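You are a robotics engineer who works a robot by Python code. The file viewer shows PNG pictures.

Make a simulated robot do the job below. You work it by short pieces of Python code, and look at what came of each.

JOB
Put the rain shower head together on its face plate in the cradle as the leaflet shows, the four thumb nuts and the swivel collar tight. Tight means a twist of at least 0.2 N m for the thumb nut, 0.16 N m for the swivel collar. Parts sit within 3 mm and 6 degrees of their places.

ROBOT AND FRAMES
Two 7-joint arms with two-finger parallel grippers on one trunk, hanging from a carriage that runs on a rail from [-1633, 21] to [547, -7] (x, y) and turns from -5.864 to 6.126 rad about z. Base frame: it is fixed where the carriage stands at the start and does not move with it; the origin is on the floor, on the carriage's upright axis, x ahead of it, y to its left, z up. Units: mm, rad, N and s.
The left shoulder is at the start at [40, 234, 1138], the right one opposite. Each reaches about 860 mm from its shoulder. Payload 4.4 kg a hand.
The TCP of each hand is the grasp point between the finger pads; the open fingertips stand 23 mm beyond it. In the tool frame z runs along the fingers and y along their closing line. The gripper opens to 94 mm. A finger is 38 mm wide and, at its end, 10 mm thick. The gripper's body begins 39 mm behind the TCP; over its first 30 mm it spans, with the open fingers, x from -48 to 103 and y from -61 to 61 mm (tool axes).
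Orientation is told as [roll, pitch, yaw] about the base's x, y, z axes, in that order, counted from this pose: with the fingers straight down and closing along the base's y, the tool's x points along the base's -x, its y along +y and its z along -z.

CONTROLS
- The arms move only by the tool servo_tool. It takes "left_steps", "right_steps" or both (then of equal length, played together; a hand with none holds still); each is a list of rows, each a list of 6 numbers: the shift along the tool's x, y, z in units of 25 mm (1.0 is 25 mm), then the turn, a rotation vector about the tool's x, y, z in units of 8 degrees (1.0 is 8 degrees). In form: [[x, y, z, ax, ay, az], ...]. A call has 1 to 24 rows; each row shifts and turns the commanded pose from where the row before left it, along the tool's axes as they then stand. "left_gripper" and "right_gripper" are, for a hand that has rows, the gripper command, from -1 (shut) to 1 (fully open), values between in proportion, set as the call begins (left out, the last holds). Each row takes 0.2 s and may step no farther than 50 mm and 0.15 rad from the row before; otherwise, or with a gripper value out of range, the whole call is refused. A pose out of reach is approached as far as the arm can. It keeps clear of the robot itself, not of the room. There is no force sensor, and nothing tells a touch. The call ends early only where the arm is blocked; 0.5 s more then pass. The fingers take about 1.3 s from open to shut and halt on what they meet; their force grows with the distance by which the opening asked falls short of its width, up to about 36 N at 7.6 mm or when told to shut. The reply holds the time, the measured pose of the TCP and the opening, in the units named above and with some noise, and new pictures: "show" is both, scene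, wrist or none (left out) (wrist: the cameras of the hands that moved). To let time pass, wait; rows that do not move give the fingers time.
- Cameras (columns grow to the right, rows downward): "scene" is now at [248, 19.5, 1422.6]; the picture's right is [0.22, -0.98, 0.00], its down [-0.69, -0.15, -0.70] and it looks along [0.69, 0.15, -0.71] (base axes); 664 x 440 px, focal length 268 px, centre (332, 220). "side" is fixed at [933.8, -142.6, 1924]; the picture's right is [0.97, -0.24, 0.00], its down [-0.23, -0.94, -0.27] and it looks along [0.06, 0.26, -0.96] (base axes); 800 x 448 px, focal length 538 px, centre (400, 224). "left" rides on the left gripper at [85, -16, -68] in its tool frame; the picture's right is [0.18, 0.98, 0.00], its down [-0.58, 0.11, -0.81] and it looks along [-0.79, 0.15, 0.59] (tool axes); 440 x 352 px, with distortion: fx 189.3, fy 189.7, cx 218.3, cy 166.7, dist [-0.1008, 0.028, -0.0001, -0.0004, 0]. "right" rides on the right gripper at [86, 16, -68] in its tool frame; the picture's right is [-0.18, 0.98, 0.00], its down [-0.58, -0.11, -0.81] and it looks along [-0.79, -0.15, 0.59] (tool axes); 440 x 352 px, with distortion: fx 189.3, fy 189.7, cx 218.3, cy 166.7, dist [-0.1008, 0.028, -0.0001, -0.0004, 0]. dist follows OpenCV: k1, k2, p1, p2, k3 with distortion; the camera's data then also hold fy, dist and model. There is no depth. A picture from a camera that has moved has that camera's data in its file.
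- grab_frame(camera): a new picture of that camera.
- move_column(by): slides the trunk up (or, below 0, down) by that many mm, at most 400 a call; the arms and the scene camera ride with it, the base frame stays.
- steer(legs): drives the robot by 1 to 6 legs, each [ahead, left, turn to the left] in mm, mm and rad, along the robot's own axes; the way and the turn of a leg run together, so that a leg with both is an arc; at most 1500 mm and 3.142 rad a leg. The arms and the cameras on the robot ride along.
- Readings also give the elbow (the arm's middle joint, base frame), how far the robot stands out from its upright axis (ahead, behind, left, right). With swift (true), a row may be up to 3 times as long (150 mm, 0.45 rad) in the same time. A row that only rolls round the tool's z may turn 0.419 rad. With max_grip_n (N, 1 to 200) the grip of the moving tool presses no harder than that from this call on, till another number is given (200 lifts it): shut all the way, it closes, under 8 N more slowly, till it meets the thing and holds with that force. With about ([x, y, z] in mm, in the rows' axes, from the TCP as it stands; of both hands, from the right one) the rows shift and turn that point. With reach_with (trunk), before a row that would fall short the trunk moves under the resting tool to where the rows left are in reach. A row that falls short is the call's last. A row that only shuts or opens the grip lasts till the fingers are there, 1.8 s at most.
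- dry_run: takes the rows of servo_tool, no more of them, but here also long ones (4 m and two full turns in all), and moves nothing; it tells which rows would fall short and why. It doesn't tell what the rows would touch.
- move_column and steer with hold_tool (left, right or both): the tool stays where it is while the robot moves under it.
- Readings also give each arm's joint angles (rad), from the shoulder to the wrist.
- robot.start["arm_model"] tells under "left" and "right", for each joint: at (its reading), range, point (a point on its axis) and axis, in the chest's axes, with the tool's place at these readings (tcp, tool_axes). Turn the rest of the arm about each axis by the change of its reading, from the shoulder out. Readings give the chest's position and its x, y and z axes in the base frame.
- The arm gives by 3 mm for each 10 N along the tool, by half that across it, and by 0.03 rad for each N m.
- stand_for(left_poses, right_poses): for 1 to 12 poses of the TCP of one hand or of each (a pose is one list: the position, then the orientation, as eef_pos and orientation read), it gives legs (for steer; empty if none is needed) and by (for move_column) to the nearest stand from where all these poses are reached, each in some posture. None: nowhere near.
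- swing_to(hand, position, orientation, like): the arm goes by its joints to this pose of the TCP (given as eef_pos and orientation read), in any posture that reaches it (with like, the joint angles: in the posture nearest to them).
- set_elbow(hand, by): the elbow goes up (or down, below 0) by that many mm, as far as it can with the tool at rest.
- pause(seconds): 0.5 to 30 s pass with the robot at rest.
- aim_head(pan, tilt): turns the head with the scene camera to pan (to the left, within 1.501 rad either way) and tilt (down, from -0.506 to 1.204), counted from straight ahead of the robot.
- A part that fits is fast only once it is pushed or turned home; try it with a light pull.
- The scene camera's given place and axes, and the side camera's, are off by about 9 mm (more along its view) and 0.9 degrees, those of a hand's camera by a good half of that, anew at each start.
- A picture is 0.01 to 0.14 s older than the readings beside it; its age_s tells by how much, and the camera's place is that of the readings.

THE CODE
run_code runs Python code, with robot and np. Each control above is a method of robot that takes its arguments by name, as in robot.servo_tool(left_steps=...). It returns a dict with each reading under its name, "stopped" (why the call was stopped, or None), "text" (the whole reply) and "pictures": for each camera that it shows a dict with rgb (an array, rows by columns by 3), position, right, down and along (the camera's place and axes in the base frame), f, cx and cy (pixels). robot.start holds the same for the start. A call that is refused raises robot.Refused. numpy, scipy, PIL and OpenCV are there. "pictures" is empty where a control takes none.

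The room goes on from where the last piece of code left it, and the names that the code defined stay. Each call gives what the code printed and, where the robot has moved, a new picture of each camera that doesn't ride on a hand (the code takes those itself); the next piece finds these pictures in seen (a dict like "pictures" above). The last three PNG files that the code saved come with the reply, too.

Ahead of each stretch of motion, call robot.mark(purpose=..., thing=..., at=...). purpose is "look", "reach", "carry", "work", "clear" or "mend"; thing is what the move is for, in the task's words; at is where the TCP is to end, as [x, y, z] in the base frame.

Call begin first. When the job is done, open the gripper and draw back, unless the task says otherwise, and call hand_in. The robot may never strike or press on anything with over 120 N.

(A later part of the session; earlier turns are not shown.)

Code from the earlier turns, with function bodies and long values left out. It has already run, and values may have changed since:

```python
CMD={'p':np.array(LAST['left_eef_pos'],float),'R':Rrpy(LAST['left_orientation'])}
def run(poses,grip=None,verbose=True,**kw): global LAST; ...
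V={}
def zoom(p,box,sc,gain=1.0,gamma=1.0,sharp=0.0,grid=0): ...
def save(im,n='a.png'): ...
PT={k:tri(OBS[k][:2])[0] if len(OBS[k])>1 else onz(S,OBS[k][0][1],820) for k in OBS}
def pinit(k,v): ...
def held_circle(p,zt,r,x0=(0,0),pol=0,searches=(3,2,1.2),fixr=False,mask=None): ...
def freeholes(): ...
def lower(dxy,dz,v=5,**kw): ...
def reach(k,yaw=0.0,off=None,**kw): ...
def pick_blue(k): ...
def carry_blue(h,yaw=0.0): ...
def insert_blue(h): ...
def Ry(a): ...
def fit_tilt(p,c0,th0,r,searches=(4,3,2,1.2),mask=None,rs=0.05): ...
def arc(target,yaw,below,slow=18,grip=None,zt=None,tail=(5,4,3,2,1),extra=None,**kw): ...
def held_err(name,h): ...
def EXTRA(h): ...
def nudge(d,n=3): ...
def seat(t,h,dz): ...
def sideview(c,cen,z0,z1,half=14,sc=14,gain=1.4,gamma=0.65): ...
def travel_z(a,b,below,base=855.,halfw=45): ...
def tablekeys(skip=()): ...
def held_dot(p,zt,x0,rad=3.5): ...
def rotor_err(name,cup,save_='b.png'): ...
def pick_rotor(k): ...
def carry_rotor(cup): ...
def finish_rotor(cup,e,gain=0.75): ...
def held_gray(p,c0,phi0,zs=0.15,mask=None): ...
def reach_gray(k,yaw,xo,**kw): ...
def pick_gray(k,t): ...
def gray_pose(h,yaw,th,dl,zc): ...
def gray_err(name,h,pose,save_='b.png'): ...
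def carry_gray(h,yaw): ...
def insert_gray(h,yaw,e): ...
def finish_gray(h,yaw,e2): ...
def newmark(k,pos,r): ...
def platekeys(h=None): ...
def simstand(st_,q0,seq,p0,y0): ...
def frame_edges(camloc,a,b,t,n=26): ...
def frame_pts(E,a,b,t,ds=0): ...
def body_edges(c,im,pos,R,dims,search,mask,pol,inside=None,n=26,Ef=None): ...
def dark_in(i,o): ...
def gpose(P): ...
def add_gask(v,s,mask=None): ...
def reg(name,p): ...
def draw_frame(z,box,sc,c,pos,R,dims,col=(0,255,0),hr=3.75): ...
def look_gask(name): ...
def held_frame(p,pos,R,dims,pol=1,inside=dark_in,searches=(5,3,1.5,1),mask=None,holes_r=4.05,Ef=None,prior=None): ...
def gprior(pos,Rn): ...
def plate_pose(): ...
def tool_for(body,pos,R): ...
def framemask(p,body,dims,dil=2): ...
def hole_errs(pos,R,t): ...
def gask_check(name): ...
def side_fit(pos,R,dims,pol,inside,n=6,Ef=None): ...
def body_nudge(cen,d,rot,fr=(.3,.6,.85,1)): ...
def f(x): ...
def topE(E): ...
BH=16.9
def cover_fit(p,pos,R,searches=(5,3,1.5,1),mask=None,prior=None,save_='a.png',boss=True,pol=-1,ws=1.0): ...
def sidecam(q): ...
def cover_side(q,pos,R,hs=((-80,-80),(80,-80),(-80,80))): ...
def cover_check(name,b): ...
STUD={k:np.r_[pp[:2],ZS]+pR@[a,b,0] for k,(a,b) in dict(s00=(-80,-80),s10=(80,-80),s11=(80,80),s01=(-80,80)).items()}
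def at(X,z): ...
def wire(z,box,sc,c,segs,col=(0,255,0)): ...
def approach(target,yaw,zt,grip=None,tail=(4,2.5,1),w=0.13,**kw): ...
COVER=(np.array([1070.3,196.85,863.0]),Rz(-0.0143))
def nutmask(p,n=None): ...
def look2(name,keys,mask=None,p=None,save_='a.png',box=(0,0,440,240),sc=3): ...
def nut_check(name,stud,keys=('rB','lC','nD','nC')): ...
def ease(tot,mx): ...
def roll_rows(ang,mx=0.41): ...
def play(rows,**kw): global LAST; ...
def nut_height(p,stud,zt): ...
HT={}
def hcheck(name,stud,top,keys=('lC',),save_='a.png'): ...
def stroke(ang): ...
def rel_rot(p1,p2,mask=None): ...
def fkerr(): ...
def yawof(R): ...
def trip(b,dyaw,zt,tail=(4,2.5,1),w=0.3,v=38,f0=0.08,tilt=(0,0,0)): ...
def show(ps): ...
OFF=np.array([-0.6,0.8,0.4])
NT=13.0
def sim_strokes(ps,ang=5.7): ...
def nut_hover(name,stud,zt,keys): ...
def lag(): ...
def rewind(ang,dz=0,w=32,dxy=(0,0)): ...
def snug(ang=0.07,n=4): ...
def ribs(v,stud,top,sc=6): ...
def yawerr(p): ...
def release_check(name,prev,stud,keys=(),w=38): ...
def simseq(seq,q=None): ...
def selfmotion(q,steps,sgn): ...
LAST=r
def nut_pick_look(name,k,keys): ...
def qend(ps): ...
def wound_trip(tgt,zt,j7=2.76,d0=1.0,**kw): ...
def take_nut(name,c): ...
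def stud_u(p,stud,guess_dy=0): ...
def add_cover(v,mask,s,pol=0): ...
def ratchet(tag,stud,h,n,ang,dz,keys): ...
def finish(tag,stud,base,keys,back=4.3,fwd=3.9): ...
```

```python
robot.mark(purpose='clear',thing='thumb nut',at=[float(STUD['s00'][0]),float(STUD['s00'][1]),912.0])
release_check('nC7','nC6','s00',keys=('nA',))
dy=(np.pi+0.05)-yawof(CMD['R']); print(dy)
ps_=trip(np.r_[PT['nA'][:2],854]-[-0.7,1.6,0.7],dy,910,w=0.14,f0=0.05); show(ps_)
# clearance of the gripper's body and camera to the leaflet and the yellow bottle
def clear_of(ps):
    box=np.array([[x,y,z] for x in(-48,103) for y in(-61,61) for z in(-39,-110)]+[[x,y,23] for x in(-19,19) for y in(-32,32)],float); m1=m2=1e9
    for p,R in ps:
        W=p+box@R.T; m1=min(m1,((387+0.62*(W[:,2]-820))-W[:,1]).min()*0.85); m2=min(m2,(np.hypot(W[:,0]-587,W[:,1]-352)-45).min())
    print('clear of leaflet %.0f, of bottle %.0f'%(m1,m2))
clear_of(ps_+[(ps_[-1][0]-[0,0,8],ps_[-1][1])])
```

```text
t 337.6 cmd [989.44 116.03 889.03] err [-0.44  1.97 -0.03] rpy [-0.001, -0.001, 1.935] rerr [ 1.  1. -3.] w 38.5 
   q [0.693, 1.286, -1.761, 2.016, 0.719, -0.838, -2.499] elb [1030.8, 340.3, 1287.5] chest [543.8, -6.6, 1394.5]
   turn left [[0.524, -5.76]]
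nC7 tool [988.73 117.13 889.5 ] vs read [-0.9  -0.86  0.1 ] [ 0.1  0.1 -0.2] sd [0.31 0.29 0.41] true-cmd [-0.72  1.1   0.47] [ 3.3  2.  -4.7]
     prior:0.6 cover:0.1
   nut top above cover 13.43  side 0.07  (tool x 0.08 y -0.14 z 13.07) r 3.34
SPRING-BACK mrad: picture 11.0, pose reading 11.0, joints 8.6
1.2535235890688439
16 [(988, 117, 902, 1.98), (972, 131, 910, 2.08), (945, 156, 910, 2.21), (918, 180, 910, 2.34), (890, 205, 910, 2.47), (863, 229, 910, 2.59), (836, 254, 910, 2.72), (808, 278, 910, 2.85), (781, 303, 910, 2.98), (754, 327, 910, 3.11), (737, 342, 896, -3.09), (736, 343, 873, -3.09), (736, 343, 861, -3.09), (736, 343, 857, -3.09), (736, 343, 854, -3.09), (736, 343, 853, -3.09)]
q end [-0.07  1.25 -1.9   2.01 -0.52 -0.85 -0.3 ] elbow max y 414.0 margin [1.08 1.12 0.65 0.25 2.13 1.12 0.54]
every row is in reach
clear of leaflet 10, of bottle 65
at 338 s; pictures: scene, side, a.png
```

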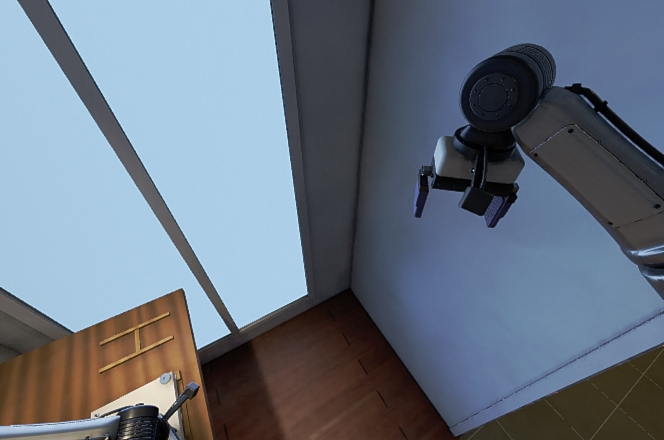

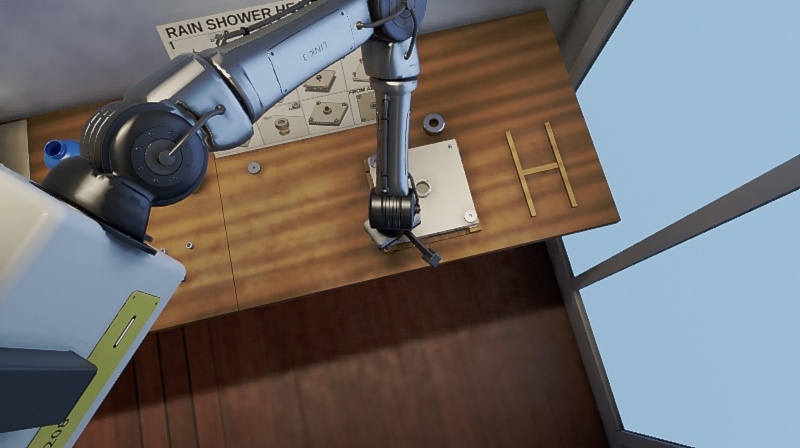

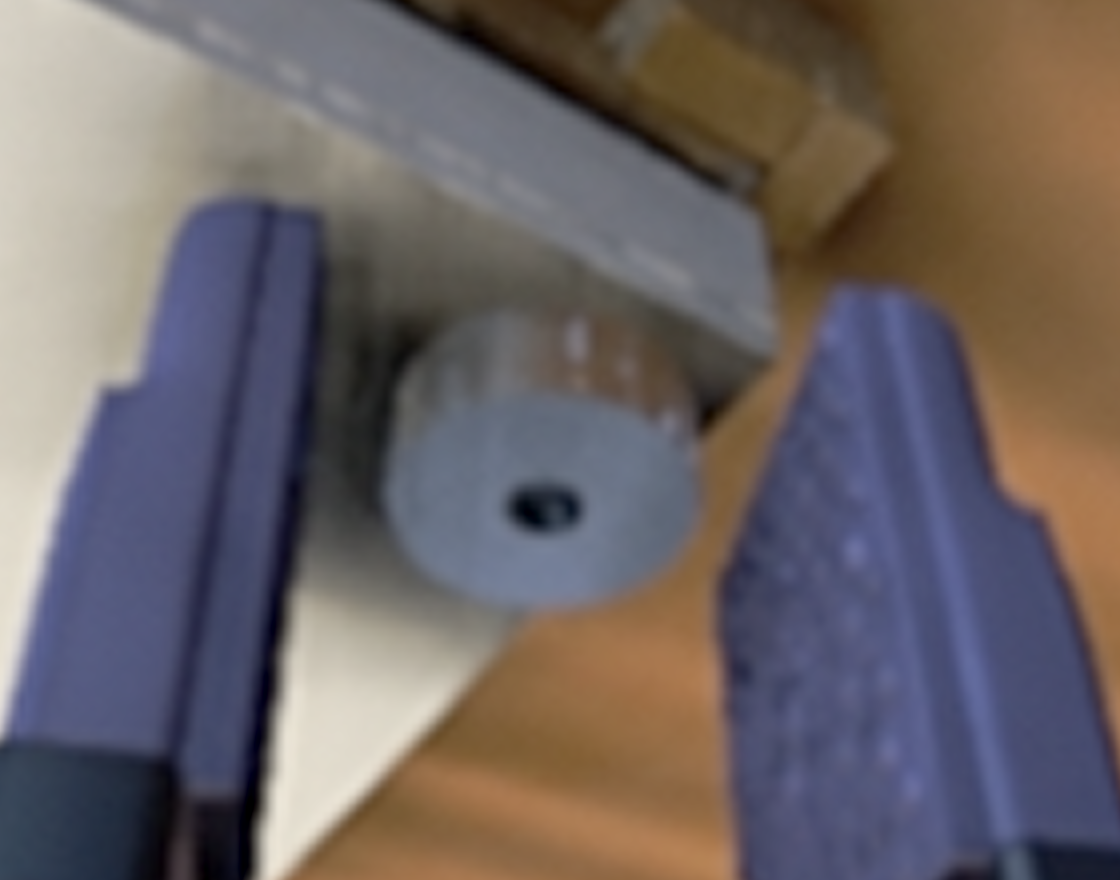

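```python
dy=(np.pi/2+0.02)-yawof(CMD['R'])
ps_=trip(np.r_[PT['nA'][:2],854]-[-0.7,1.6,0.7],dy,910,w=0.14,f0=0.0); qq,el=qend(ps_); print(qq[-1],el[:,1].max(),abs(qq[:,6]).max()); clear_of(ps_+[(ps_[-1][0]-[0,0,8],ps_[-1][1])])
assert abs(qq[:,6]).max()<2.9
robot.mark(purpose='reach',thing='thumb nut',at=[float(PT['nA'][0]),float(PT['nA'][1]),846.3])
run(ps_)
c=nut_pick_look('nA0','nA',[])
```

```text
[ 0.07  1.24 -2.07  2.01 -0.54 -0.87 -1.84] 406.7441157737413 2.5012064562004985
clear of leaflet 22, of bottle 50
t 341.1 cmd [735.83 343.23 853.3 ] err [-0.33  2.37  2.  ] rpy [0.004, 0.002, 1.591] rerr [-2.  4.  0.] w 38.5 
   q [0.093, 1.244, -2.108, 2.018, -0.548, -0.881, -1.822] elb [965.0, 393.9, 1244.5] chest [543.8, -6.8, 1390.8]
nA0 tool [735.77 345.14 855.47] vs read [ 0.19 -0.21 -0.13] [ 0.1 -0.   0. ] sd [0.14 0.49 0.54] true-cmd [-0.06  1.91  2.17] [-0.6  2.7  0.4]
     prior:0.2 nA:0.2
  held [ 0.19  0.57 23.21] r 3.30 frac 1.00 rms 0.05
nut in tool [ 0.28  0.59 23.21] [ 0.19  0.57 23.21]
at 341 s; pictures: scene, side, a.png
```

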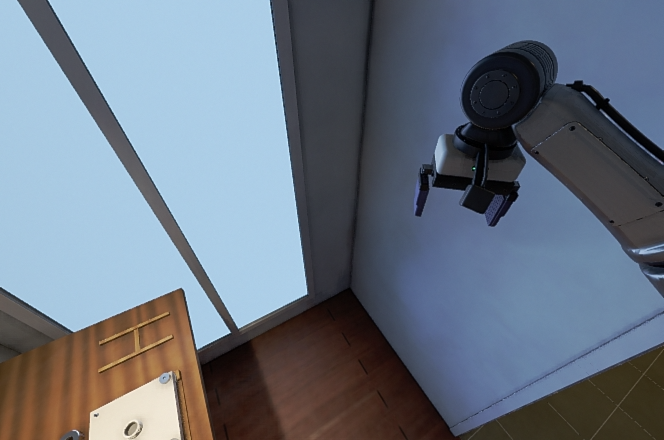

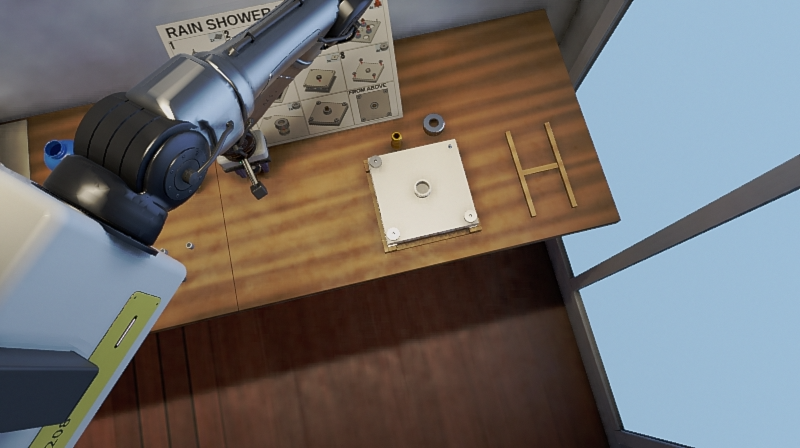

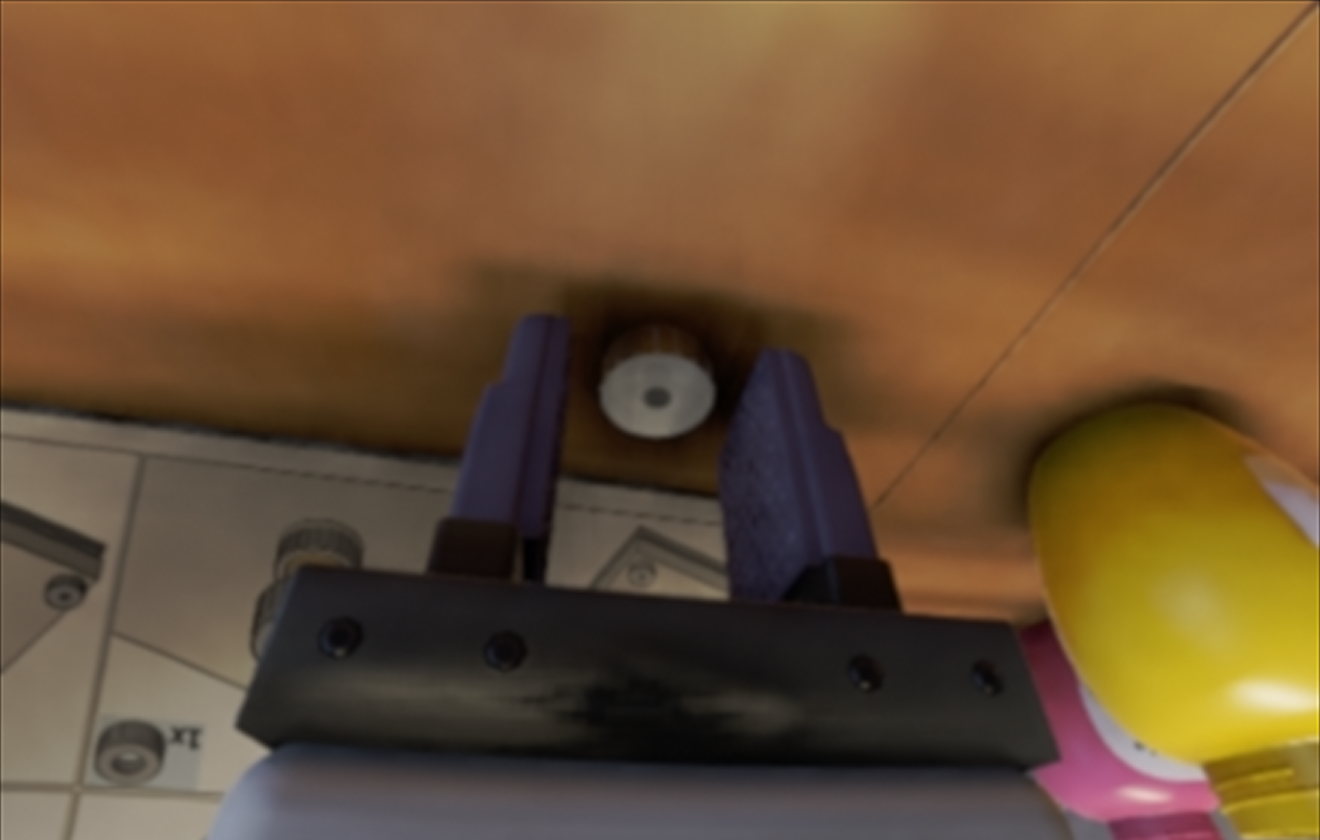

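```python
NUT=take_nut('nA1',c)
ps_=wound_trip(STUD['s11']+[0,0,NUT[2]+NT+8]-OFF,916,d0=6.0,tail=(2,1),w=0.33,v=36,f0=0.0); clear_of(ps_); show(ps_)
```

```text
t 342.0 cmd [735.25 343.07 843.89] err [-0.45  3.33  1.01] rpy [0.004, 0.002, 1.591] rerr [-2.  4.  0.] w 38.5 
   q [0.089, 1.22, -2.101, 1.986, -0.545, -0.873, -1.812] elb [962.4, 389.7, 1239.0] chest [543.8, -6.8, 1390.8]
t 342.8 cmd [735.25 343.07 843.89] err [-0.55  3.23  1.01] rpy [0.004, 0.002, 1.591] rerr [-2.  4.  0.] w 23.3 
   q [0.089, 1.22, -2.101, 1.986, -0.545, -0.874, -1.812] elb [962.4, 389.7, 1239.0] chest [543.8, -6.8, 1390.8]
  held [ 0.4  -0.18 13.23] r 3.22 frac 1.00 rms 0.17
dyaw 6.61 q [ 0.61  1.49 -1.6   1.55  1.49 -0.59  2.76] elbow [1010.  387. 1341.] max y 416.0 rows 27 j7 max 2.76
clear of leaflet 28, of bottle 49
27 [(735, 343, 858, 1.59), (735, 343, 885, 1.59), (740, 342, 912, 1.62), (757, 339, 916, 1.94), (777, 336, 916, 2.26), (797, 333, 916, 2.57), (817, 330, 916, 2.89), (837, 326, 916, -3.08), (857, 323, 916, -2.76), (877, 320, 916, -2.45), (896, 317, 916, -2.13), (916, 313, 916, -1.82), (936, 310, 916, -1.5), (956, 307, 916, -1.18), (976, 303, 916, -0.87), (996, 300, 916, -0.55), (1016, 297, 916, -0.24), (1036, 294, 916, 0.08), (1056, 290, 916, 0.4), (1075, 287, 916, 0.71), (1095, 284, 916, 1.03), (1115, 281, 916, 1.34), (1135, 277, 916, 1.66), (1148, 275, 915, 1.87), (1151, 275, 910, 1.92), (1151, 275, 908, 1.92), (1151, 275, 907, 1.92)]
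q end [ 0.61  1.49 -1.6   1.55  1.49 -0.59  2.76] elbow max y 416.0 margin [1.25 0.92 0.44 0.3  1.37 1.09 0.24]
every row is in reach
at 343 s; pictures: scene, side
```

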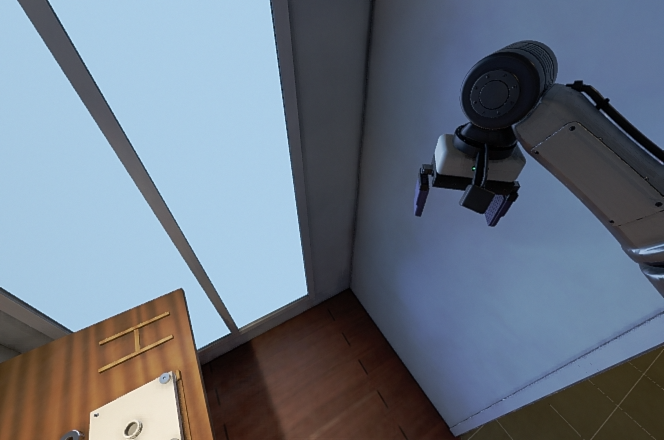

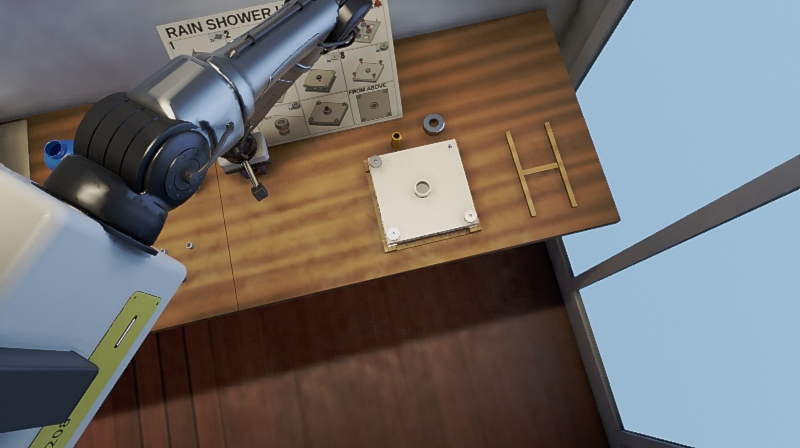

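```python
ps_=wound_trip(STUD['s11']+[0,0,NUT[2]+NT+8]-OFF,916,d0=6.6,tail=(2,1),w=0.39,v=41,f0=0.0); clear_of(ps_); assert len(ps_)<=24
robot.mark(purpose='carry',thing='thumb nut',at=[float(STUD['s11'][0]),float(STUD['s11'][1]),893.5])
run(ps_,swift=True)
NUT,e=nut_hover('nA2','s11',NUT[2],['rB','lC','ms01'])
```

```text
dyaw 6.61 q [ 0.61  1.49 -1.6   1.55  1.49 -0.59  2.76] elbow [1010.  387. 1341.] max y 416.0 rows 23 j7 max 2.76
clear of leaflet 29, of bottle 49
t 347.7 cmd [1151.23  274.69  906.53] err [-0.73 -0.19  0.17] rpy [0.002, -0.002, 1.91] rerr [ 1.  3. -7.] w 23.3 
   q [0.581, 1.485, -1.571, 1.536, 1.494, -0.586, 2.749] elb [1008.9, 389.2, 1342.3] chest [543.2, -6.4, 1394.3]
  held [ 0.49 -0.16 13.23] r 3.36 frac 1.00 rms 0.06
  held [ 0.6  -0.49 13.23] r 12.50 frac 0.52 rms 0.14
nA2 tool [1151.01  274.57  906.98] vs read [0.1  0.29 0.38] [ 1.1 -0.4  0.5] sd [0.68 0.36 0.41] true-cmd [-0.22 -0.12  0.45] [ 1.9  1.6 -7.8]
     prior:0.4 cover:0.4 ms01:0.3
   stud tip minus nut bottom [-0.66  1.28 -8.05]
at 348 s; pictures: scene, side, a.png, b.png
```

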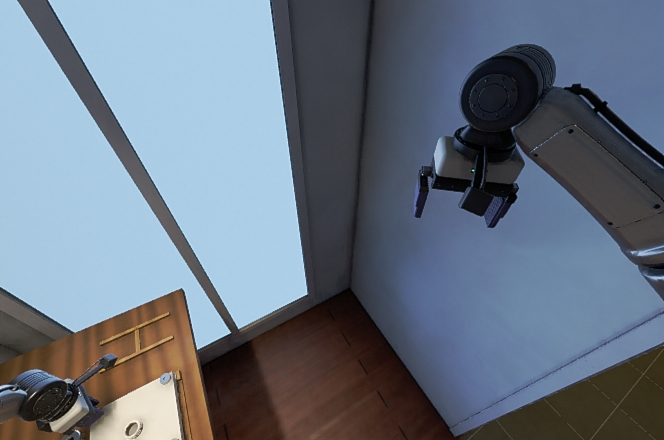

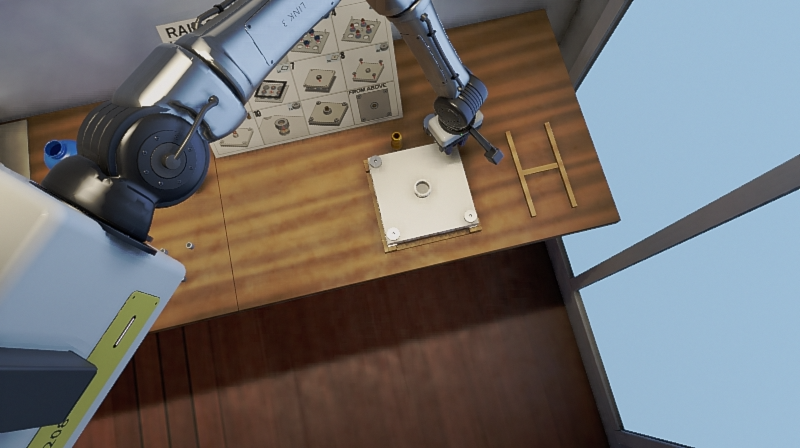

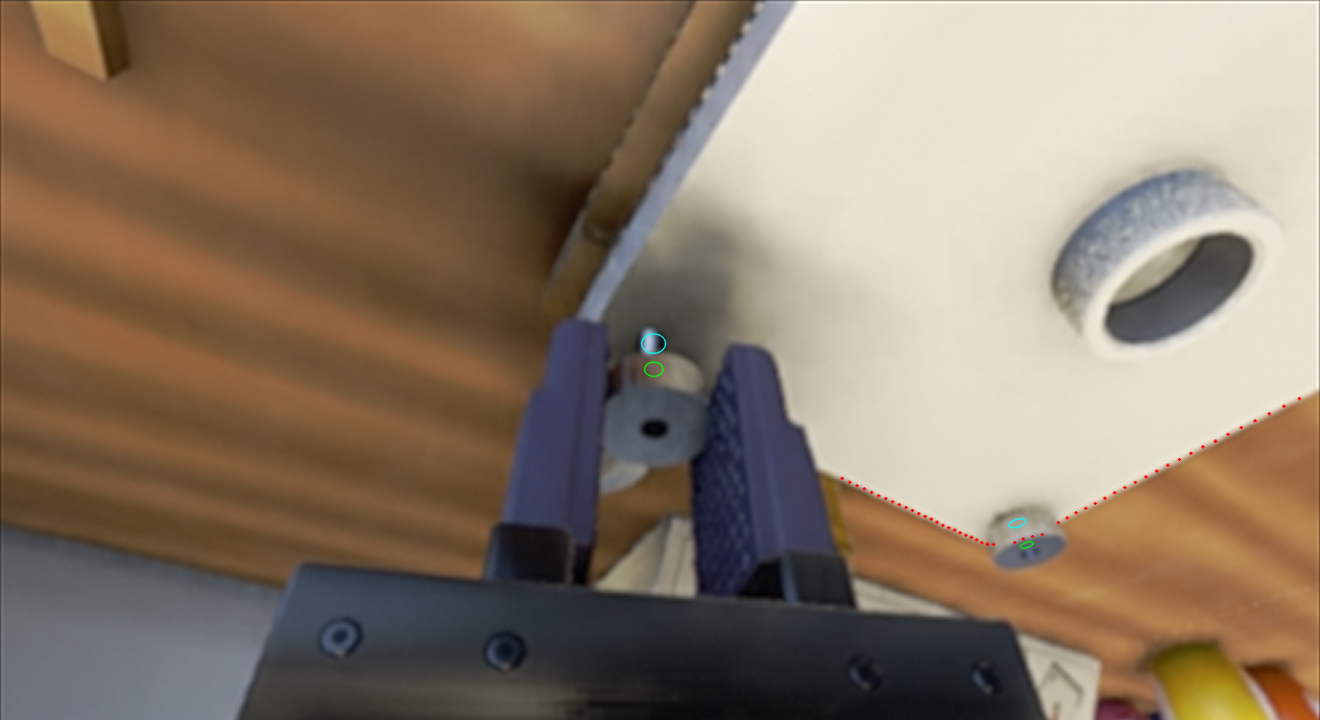

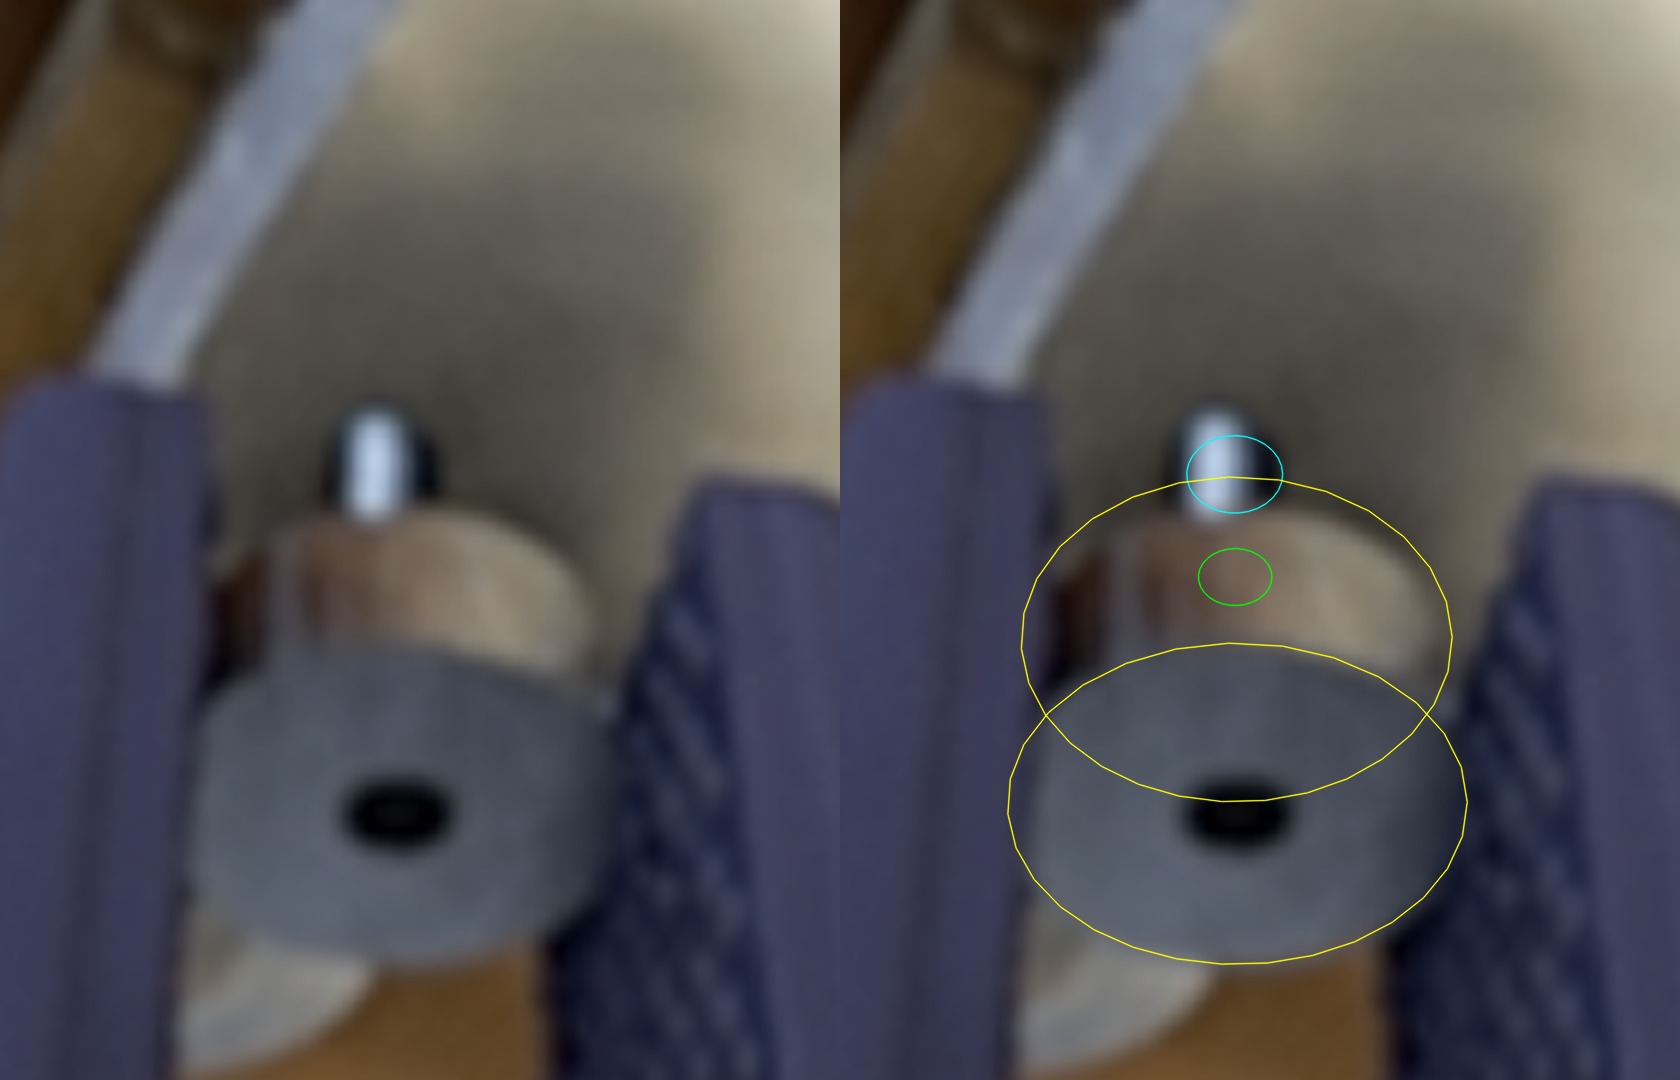

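```python
pinit('xy_sB',COVER[0][:2]); pinit('z_s',863+BH); pinit('r_s',13.5)
p=V['nA2']; p=look2('nA2',['sB','ms01'],nutmask(p,NUT),p,save_=None); N2=held_circle(p,13.5,3.3,pol=1,searches=(2,1.5,1)); e2=STUD['s11']-(p['tp']+p['tR']@(N2+[0,0,NT])); print(e2)
d=0.85*(e[:2]+e2[:2])/2
body_nudge(CMD['p']+[0,0,-27],[d[0],d[1],e2[2]-5.4-1.8],[0,0,0],fr=(.3,.6,.82,.95,1))
p=hcheck('nA3','s11',17.2,keys=('sB','ms01'))
if 16.3<HT['nA3']<18.0:
    robot.mark(purpose='work',thing='thumb nut',at=[float(STUD['s11'][0]),float(STUD['s11'][1]),889.5])
    print([v for k,v in LAST.items() if k.startswith('left joints allow')])
    play(roll_rows(5.65)); p=hcheck('nA4','s11',16.3,keys=('sB','ms01'),save_='b.png')
```

```text
nA2 tool [1150.76  274.4   907.52] vs read [-0.15  0.12  0.92] [ 0.4 -3.8 -0.2] sd [0.29 0.14 0.31] true-cmd [-0.47 -0.29  0.99] [ 1.2 -1.8 -8.5]
     prior:1.1 cover:0.4 sB:0.3 ms01:0.3
  held [ 0.21 -0.11 13.5 ] r 3.37 frac 1.00 rms 0.06
[-0.35  1.22 -8.32]
t 348.9 cmd [1150.8   275.75  891.01] err [-0.4   0.05  2.69] rpy [0.002, -0.002, 1.91] rerr [ 1.  3. -7.] w 23.3 
   q [0.564, 1.456, -1.576, 1.499, 1.503, -0.564, 2.738] elb [1010.4, 382.2, 1332.2] chest [543.3, -6.2, 1394.5]
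nA3 tool [1150.04  276.02  893.95] vs read [-0.35  0.42  0.23] [-0.5 -4.4 -0.7] sd [0.34 0.16 0.31] true-cmd [-0.75  0.27  2.94] [ 2.2 -2.8 -9. ]
     prior:1.3 cover:0.3 sB:0.3 ms01:0.3
   nut top above cover 18.00  side 0.11  (tool x 0.73 y -0.22 z 12.95) r 3.37
at 349 s; pictures: scene, side, a.png
```

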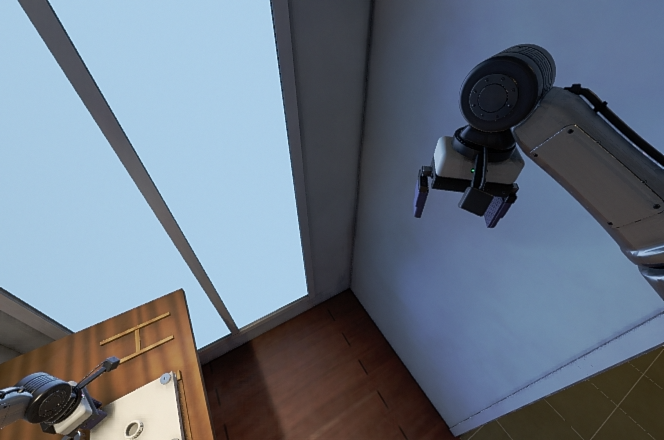

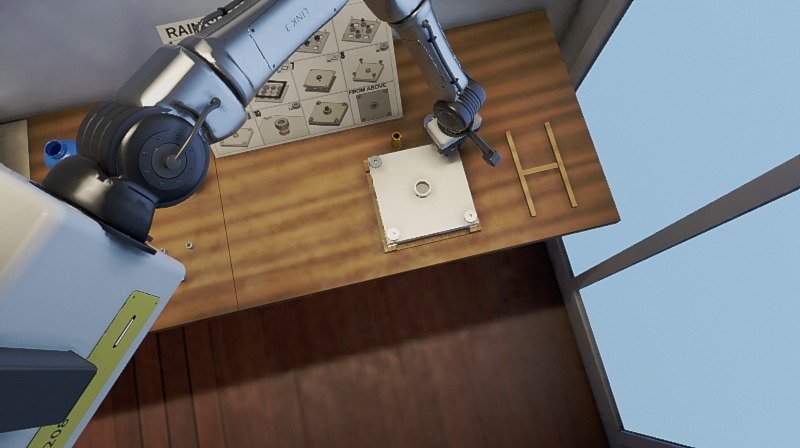

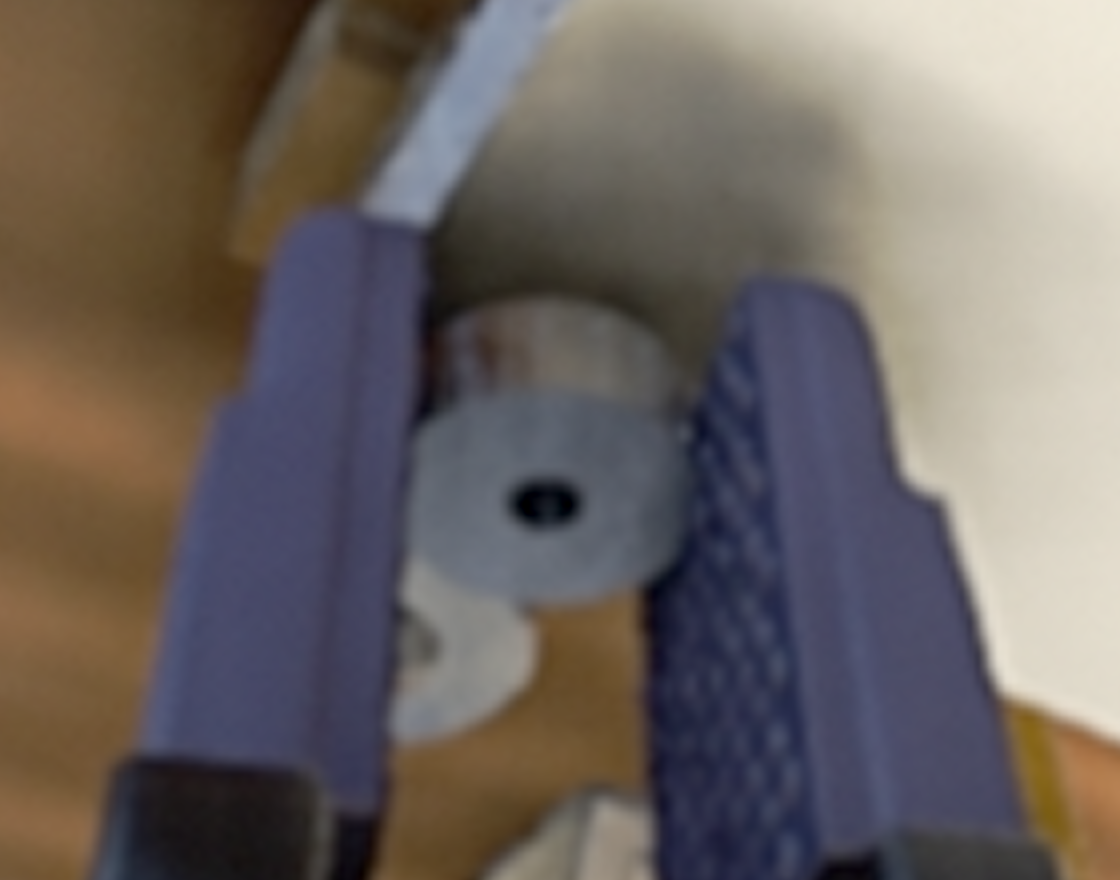

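```python
robot.mark(purpose='work',thing='thumb nut',at=[float(STUD['s11'][0]),float(STUD['s11'][1]),889.5])
print([v for k,v in LAST.items() if k.startswith('left joints allow')])
play(roll_rows(5.62)); p=hcheck('nA4','s11',16.5,keys=('sB','ms01','rB'),save_='b.png')
if HT['nA4']<17.4: h=ratchet('nA5','s11',HT['nA4'],3,5.7,2.0,('sB','ms01','rB'))
```

```text
[[5.76, -0.175]]
t 352.3 cmd [1150.8   275.75  891.01] err [-1.5   1.35  1.69] rpy [-0.002, -0.002, 2.581] rerr [3. 1. 1.] w 23.3 
   q [0.52, 1.454, -1.529, 1.497, 1.492, -0.565, -2.869] elb [1012.1, 380.2, 1329.6] chest [543.9, -6.5, 1394.9]
   turn left [[0.0, -5.76]]
nA4 tool [1150.98  275.71  893.11] vs read [ 1.61 -1.36  0.95] [2.  0.3 0.2] sd [0.24 0.18 0.24] true-cmd [ 0.19 -0.04  2.1 ] [ 5.7 -0.2 -0.3]
     prior:1.3 cover:0.2 sB:0.4
   nut top above cover 16.33  side -0.49  (tool x -0.23 y -0.04 z 13.78) r 3.40
t 356.3 cmd [1150.8   275.75  889.01] err [0.   0.55 0.79] rpy [0.007, -0.003, 1.995] rerr [-0.  8. -2.] w 32.4 
   q [0.445, 1.45, -1.44, 1.491, 1.503, -0.583, 2.81] elb [1007.2, 385.2, 1326.0] chest [543.1, -7.8, 1391.6]
   turn left [[5.76, -0.175]]
t 360.5 cmd [1150.8   275.75  889.01] err [-1.7   0.65  0.09] rpy [-0.002, -0.004, 2.575] rerr [ 4.  2. -5.] w 23.5 
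   q [0.485, 1.438, -1.496, 1.478, 1.492, -0.565, -2.88] elb [1012.9, 378.7, 1325.6] chest [543.4, -6.5, 1397.7]
   turn left [[0.0, -5.76]]
nA5_0 tool [1150.72  275.77  888.72] vs read [ 1.38 -0.92  0.21] [ 2.8 -0.7  0.3] sd [0.25 0.21 0.27] true-cmd [-0.07  0.02 -0.29] [ 7.2  2.1 -5.9]
     prior:1.2 cover:0.2 sB:0.4
   nut top above cover 15.40  side -0.50  (tool x 0.04 y -0.15 z 10.32) r 3.39
t 364.8 cmd [1150.8   275.75  889.01] err [-0.2   0.05  0.89] rpy [0.004, -0.008, 1.995] rerr [ 6.  7. -2.] w 31.5 
   q [0.41, 1.445, -1.401, 1.487, 1.494, -0.586, 2.812] elb [1009.1, 383.3, 1324.4] chest [544.2, -7.9, 1395.0]
   turn left [[5.76, -0.175]]
t 368.9 cmd [1150.8   275.75  889.01] err [-1.3   0.75 -0.41] rpy [-0.004, -0.003, 2.576] rerr [ 5.  0. -4.] w 23.6 
   q [0.487, 1.447, -1.492, 1.489, 1.489, -0.572, -2.875] elb [1011.2, 383.3, 1326.6] chest [544.2, -7.9, 1394.6]
   turn left [[0.0, -5.76]]
nA5_1 tool [1151.26  275.62  889.09] vs read [ 1.59 -0.95  0.74] [ 2.4 -0.2 -0.1] sd [0.24 0.19 0.24] true-cmd [ 0.47 -0.13  0.08] [ 7.8  1.9 -5.7]
     prior:1.2 cover:0.3 sB:0.4
   nut top above cover 14.59  side -0.64  (tool x -0.51 y -0.11 z 11.50) r 3.42
t 373.0 cmd [1150.8   275.75  889.01] err [-0.8   1.15  0.99] rpy [0.004, -0.004, 1.995] rerr [ 2.  5. -2.] w 31.6 
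   q [0.438, 1.438, -1.44, 1.477, 1.499, -0.576, 2.808] elb [1010.2, 379.2, 1328.0] chest [543.8, -6.4, 1398.0]
   turn left [[5.76, -0.175]]
t 377.1 cmd [1150.8   275.75  889.01] err [-1.6   1.15 -0.01] rpy [0.0, 0.001, 2.575] rerr [-1. -1. -5.] w 23.7 
   q [0.447, 1.445, -1.449, 1.484, 1.496, -0.571, -2.892] elb [1008.0, 380.3, 1324.1] chest [543.5, -6.8, 1395.0]
   turn left [[0.0, -5.76]]
nA5_2 tool [1151.29  275.69  889.17] vs read [ 1.73 -1.16  0.64] [ 2.7  0.1 -0.1] sd [0.24 0.18 0.23] true-cmd [ 0.49 -0.06  0.16] [ 2.6  1.2 -8.4]
     prior:1.3 cover:0.3 sB:0.4
   nut top above cover 13.69  side -0.63  (tool x -0.53 y -0.07 z 12.49) r 3.40
at 377 s; pictures: scene, side, b.png, a.png
```

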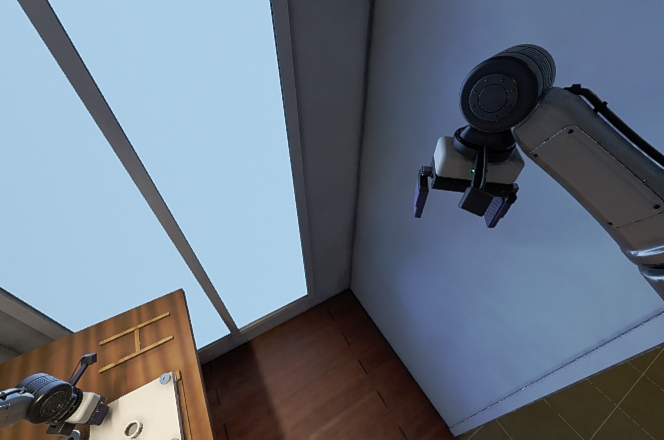

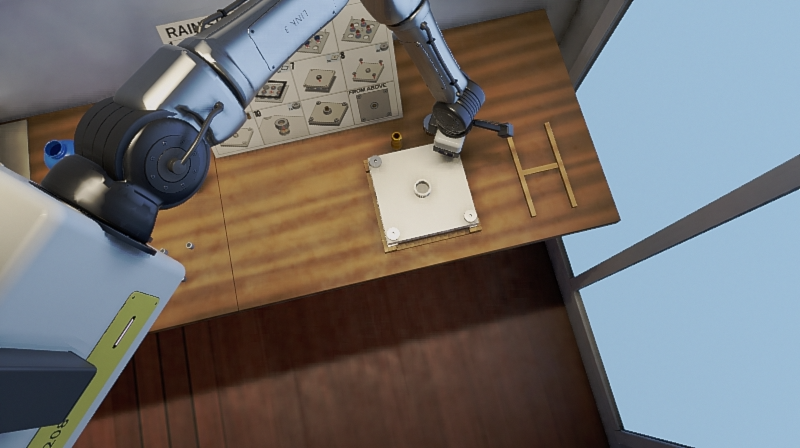

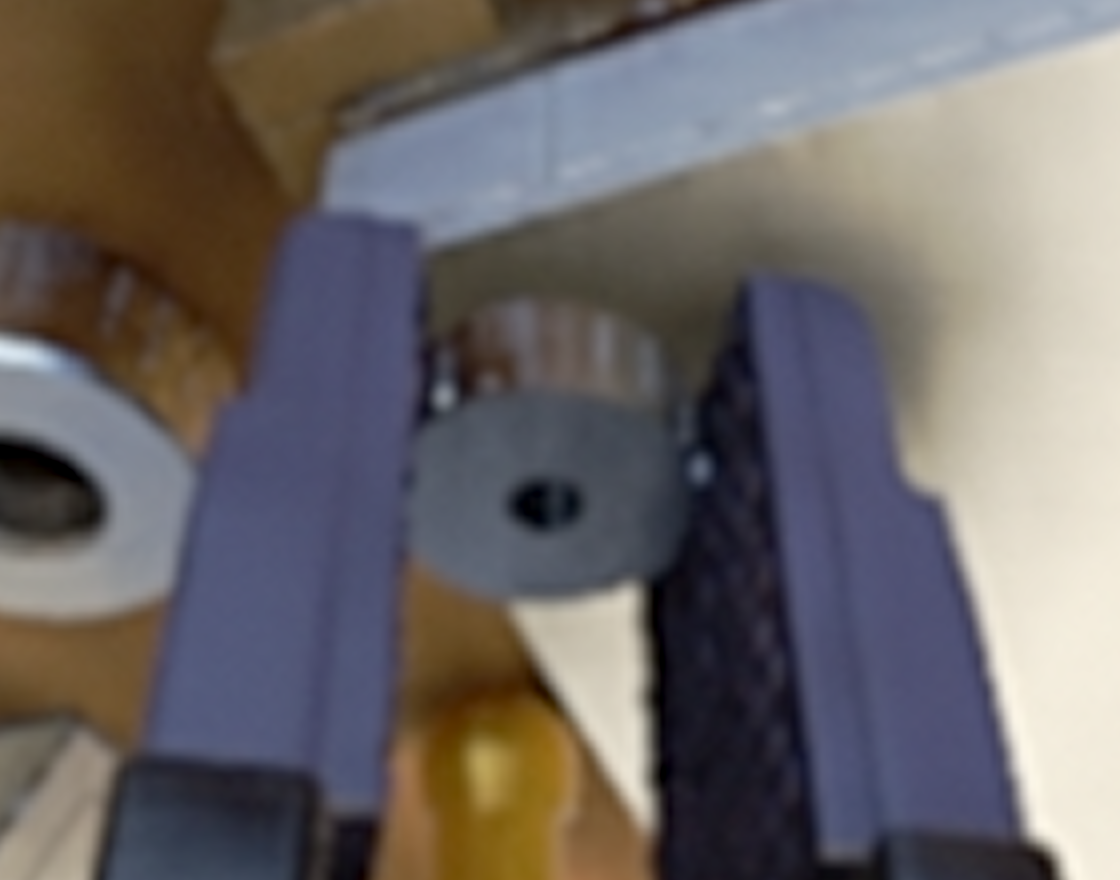

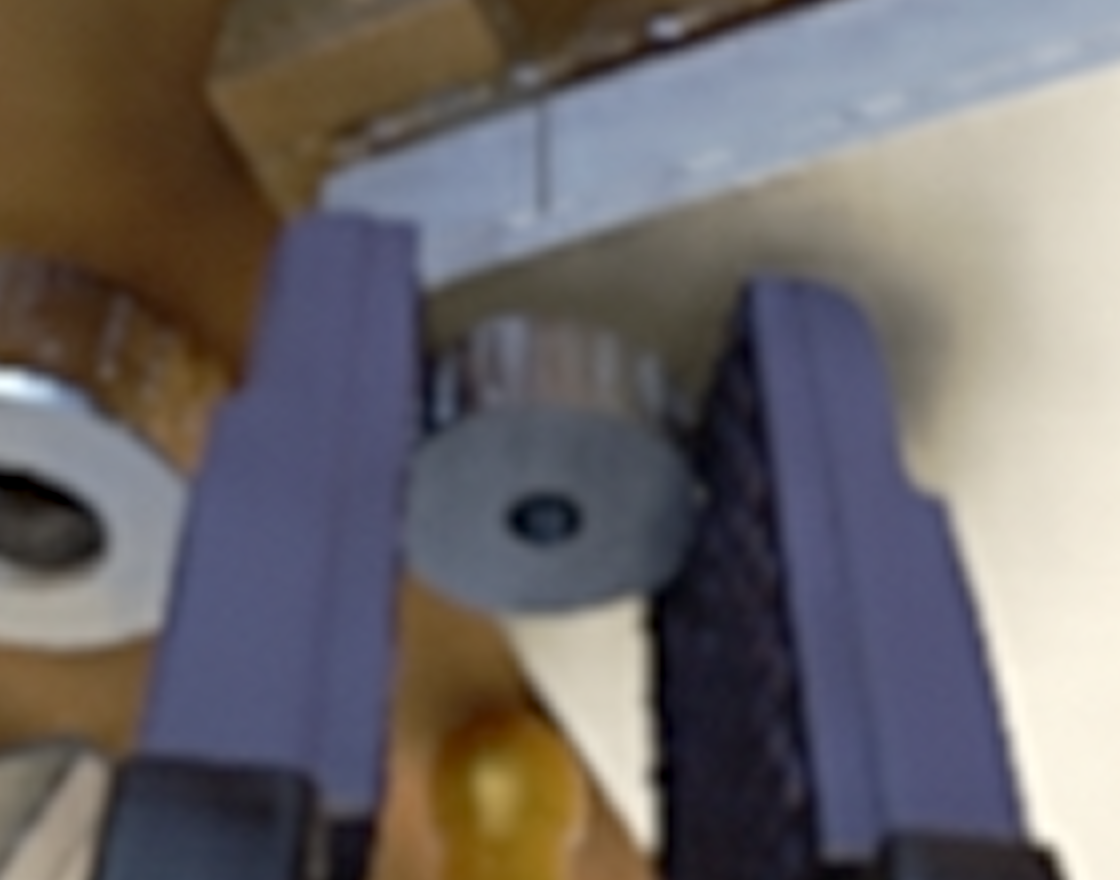

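```python
p=finish('nA6','s11',-2.5,('sB','ms01','rB'),back=4.9,fwd=4.4); save(zoom(p,(0,0,440,260),3),'b.png')
```

```text
t 380.9 cmd [1150.8   275.75  889.01] err [-1.1  -0.45  0.89] rpy [0.006, -0.001, 1.199] rerr [3. 5. 2.] w 31.8 
   q [0.482, 1.45, -1.485, 1.491, 1.499, -0.576, 2.019] elb [1008.1, 381.4, 1329.6] chest [544.0, -6.2, 1392.3]
   turn left [[4.887, -0.873]]
t 384.3 cmd [1150.8   275.75  889.01] err [-0.4   0.65  0.79] rpy [0.001, -0.001, 3.09] rerr [-1.  1. 10.] w 23.3 
   q [0.468, 1.443, -1.473, 1.484, 1.496, -0.567, -2.372] elb [1008.1, 381.4, 1329.6] chest [543.2, -7.5, 1396.2]
   turn left [[0.524, -5.236]]
lag 9.25395890547196
nA6 tool [1150.92  275.96  888.84] vs read [ 1.34 -0.27  0.04] [-0.2 -0.3  0. ] sd [0.38 0.72 0.44] true-cmd [ 0.12  0.21 -0.18] [-0.4  0.8  8. ]
     prior:0.7 cover:0.4
   nut top above cover 12.80  side -0.61  (tool x -0.37 y -0.11 z 13.04) r 3.42
at 384 s; pictures: scene, side, a.png, b.png
```

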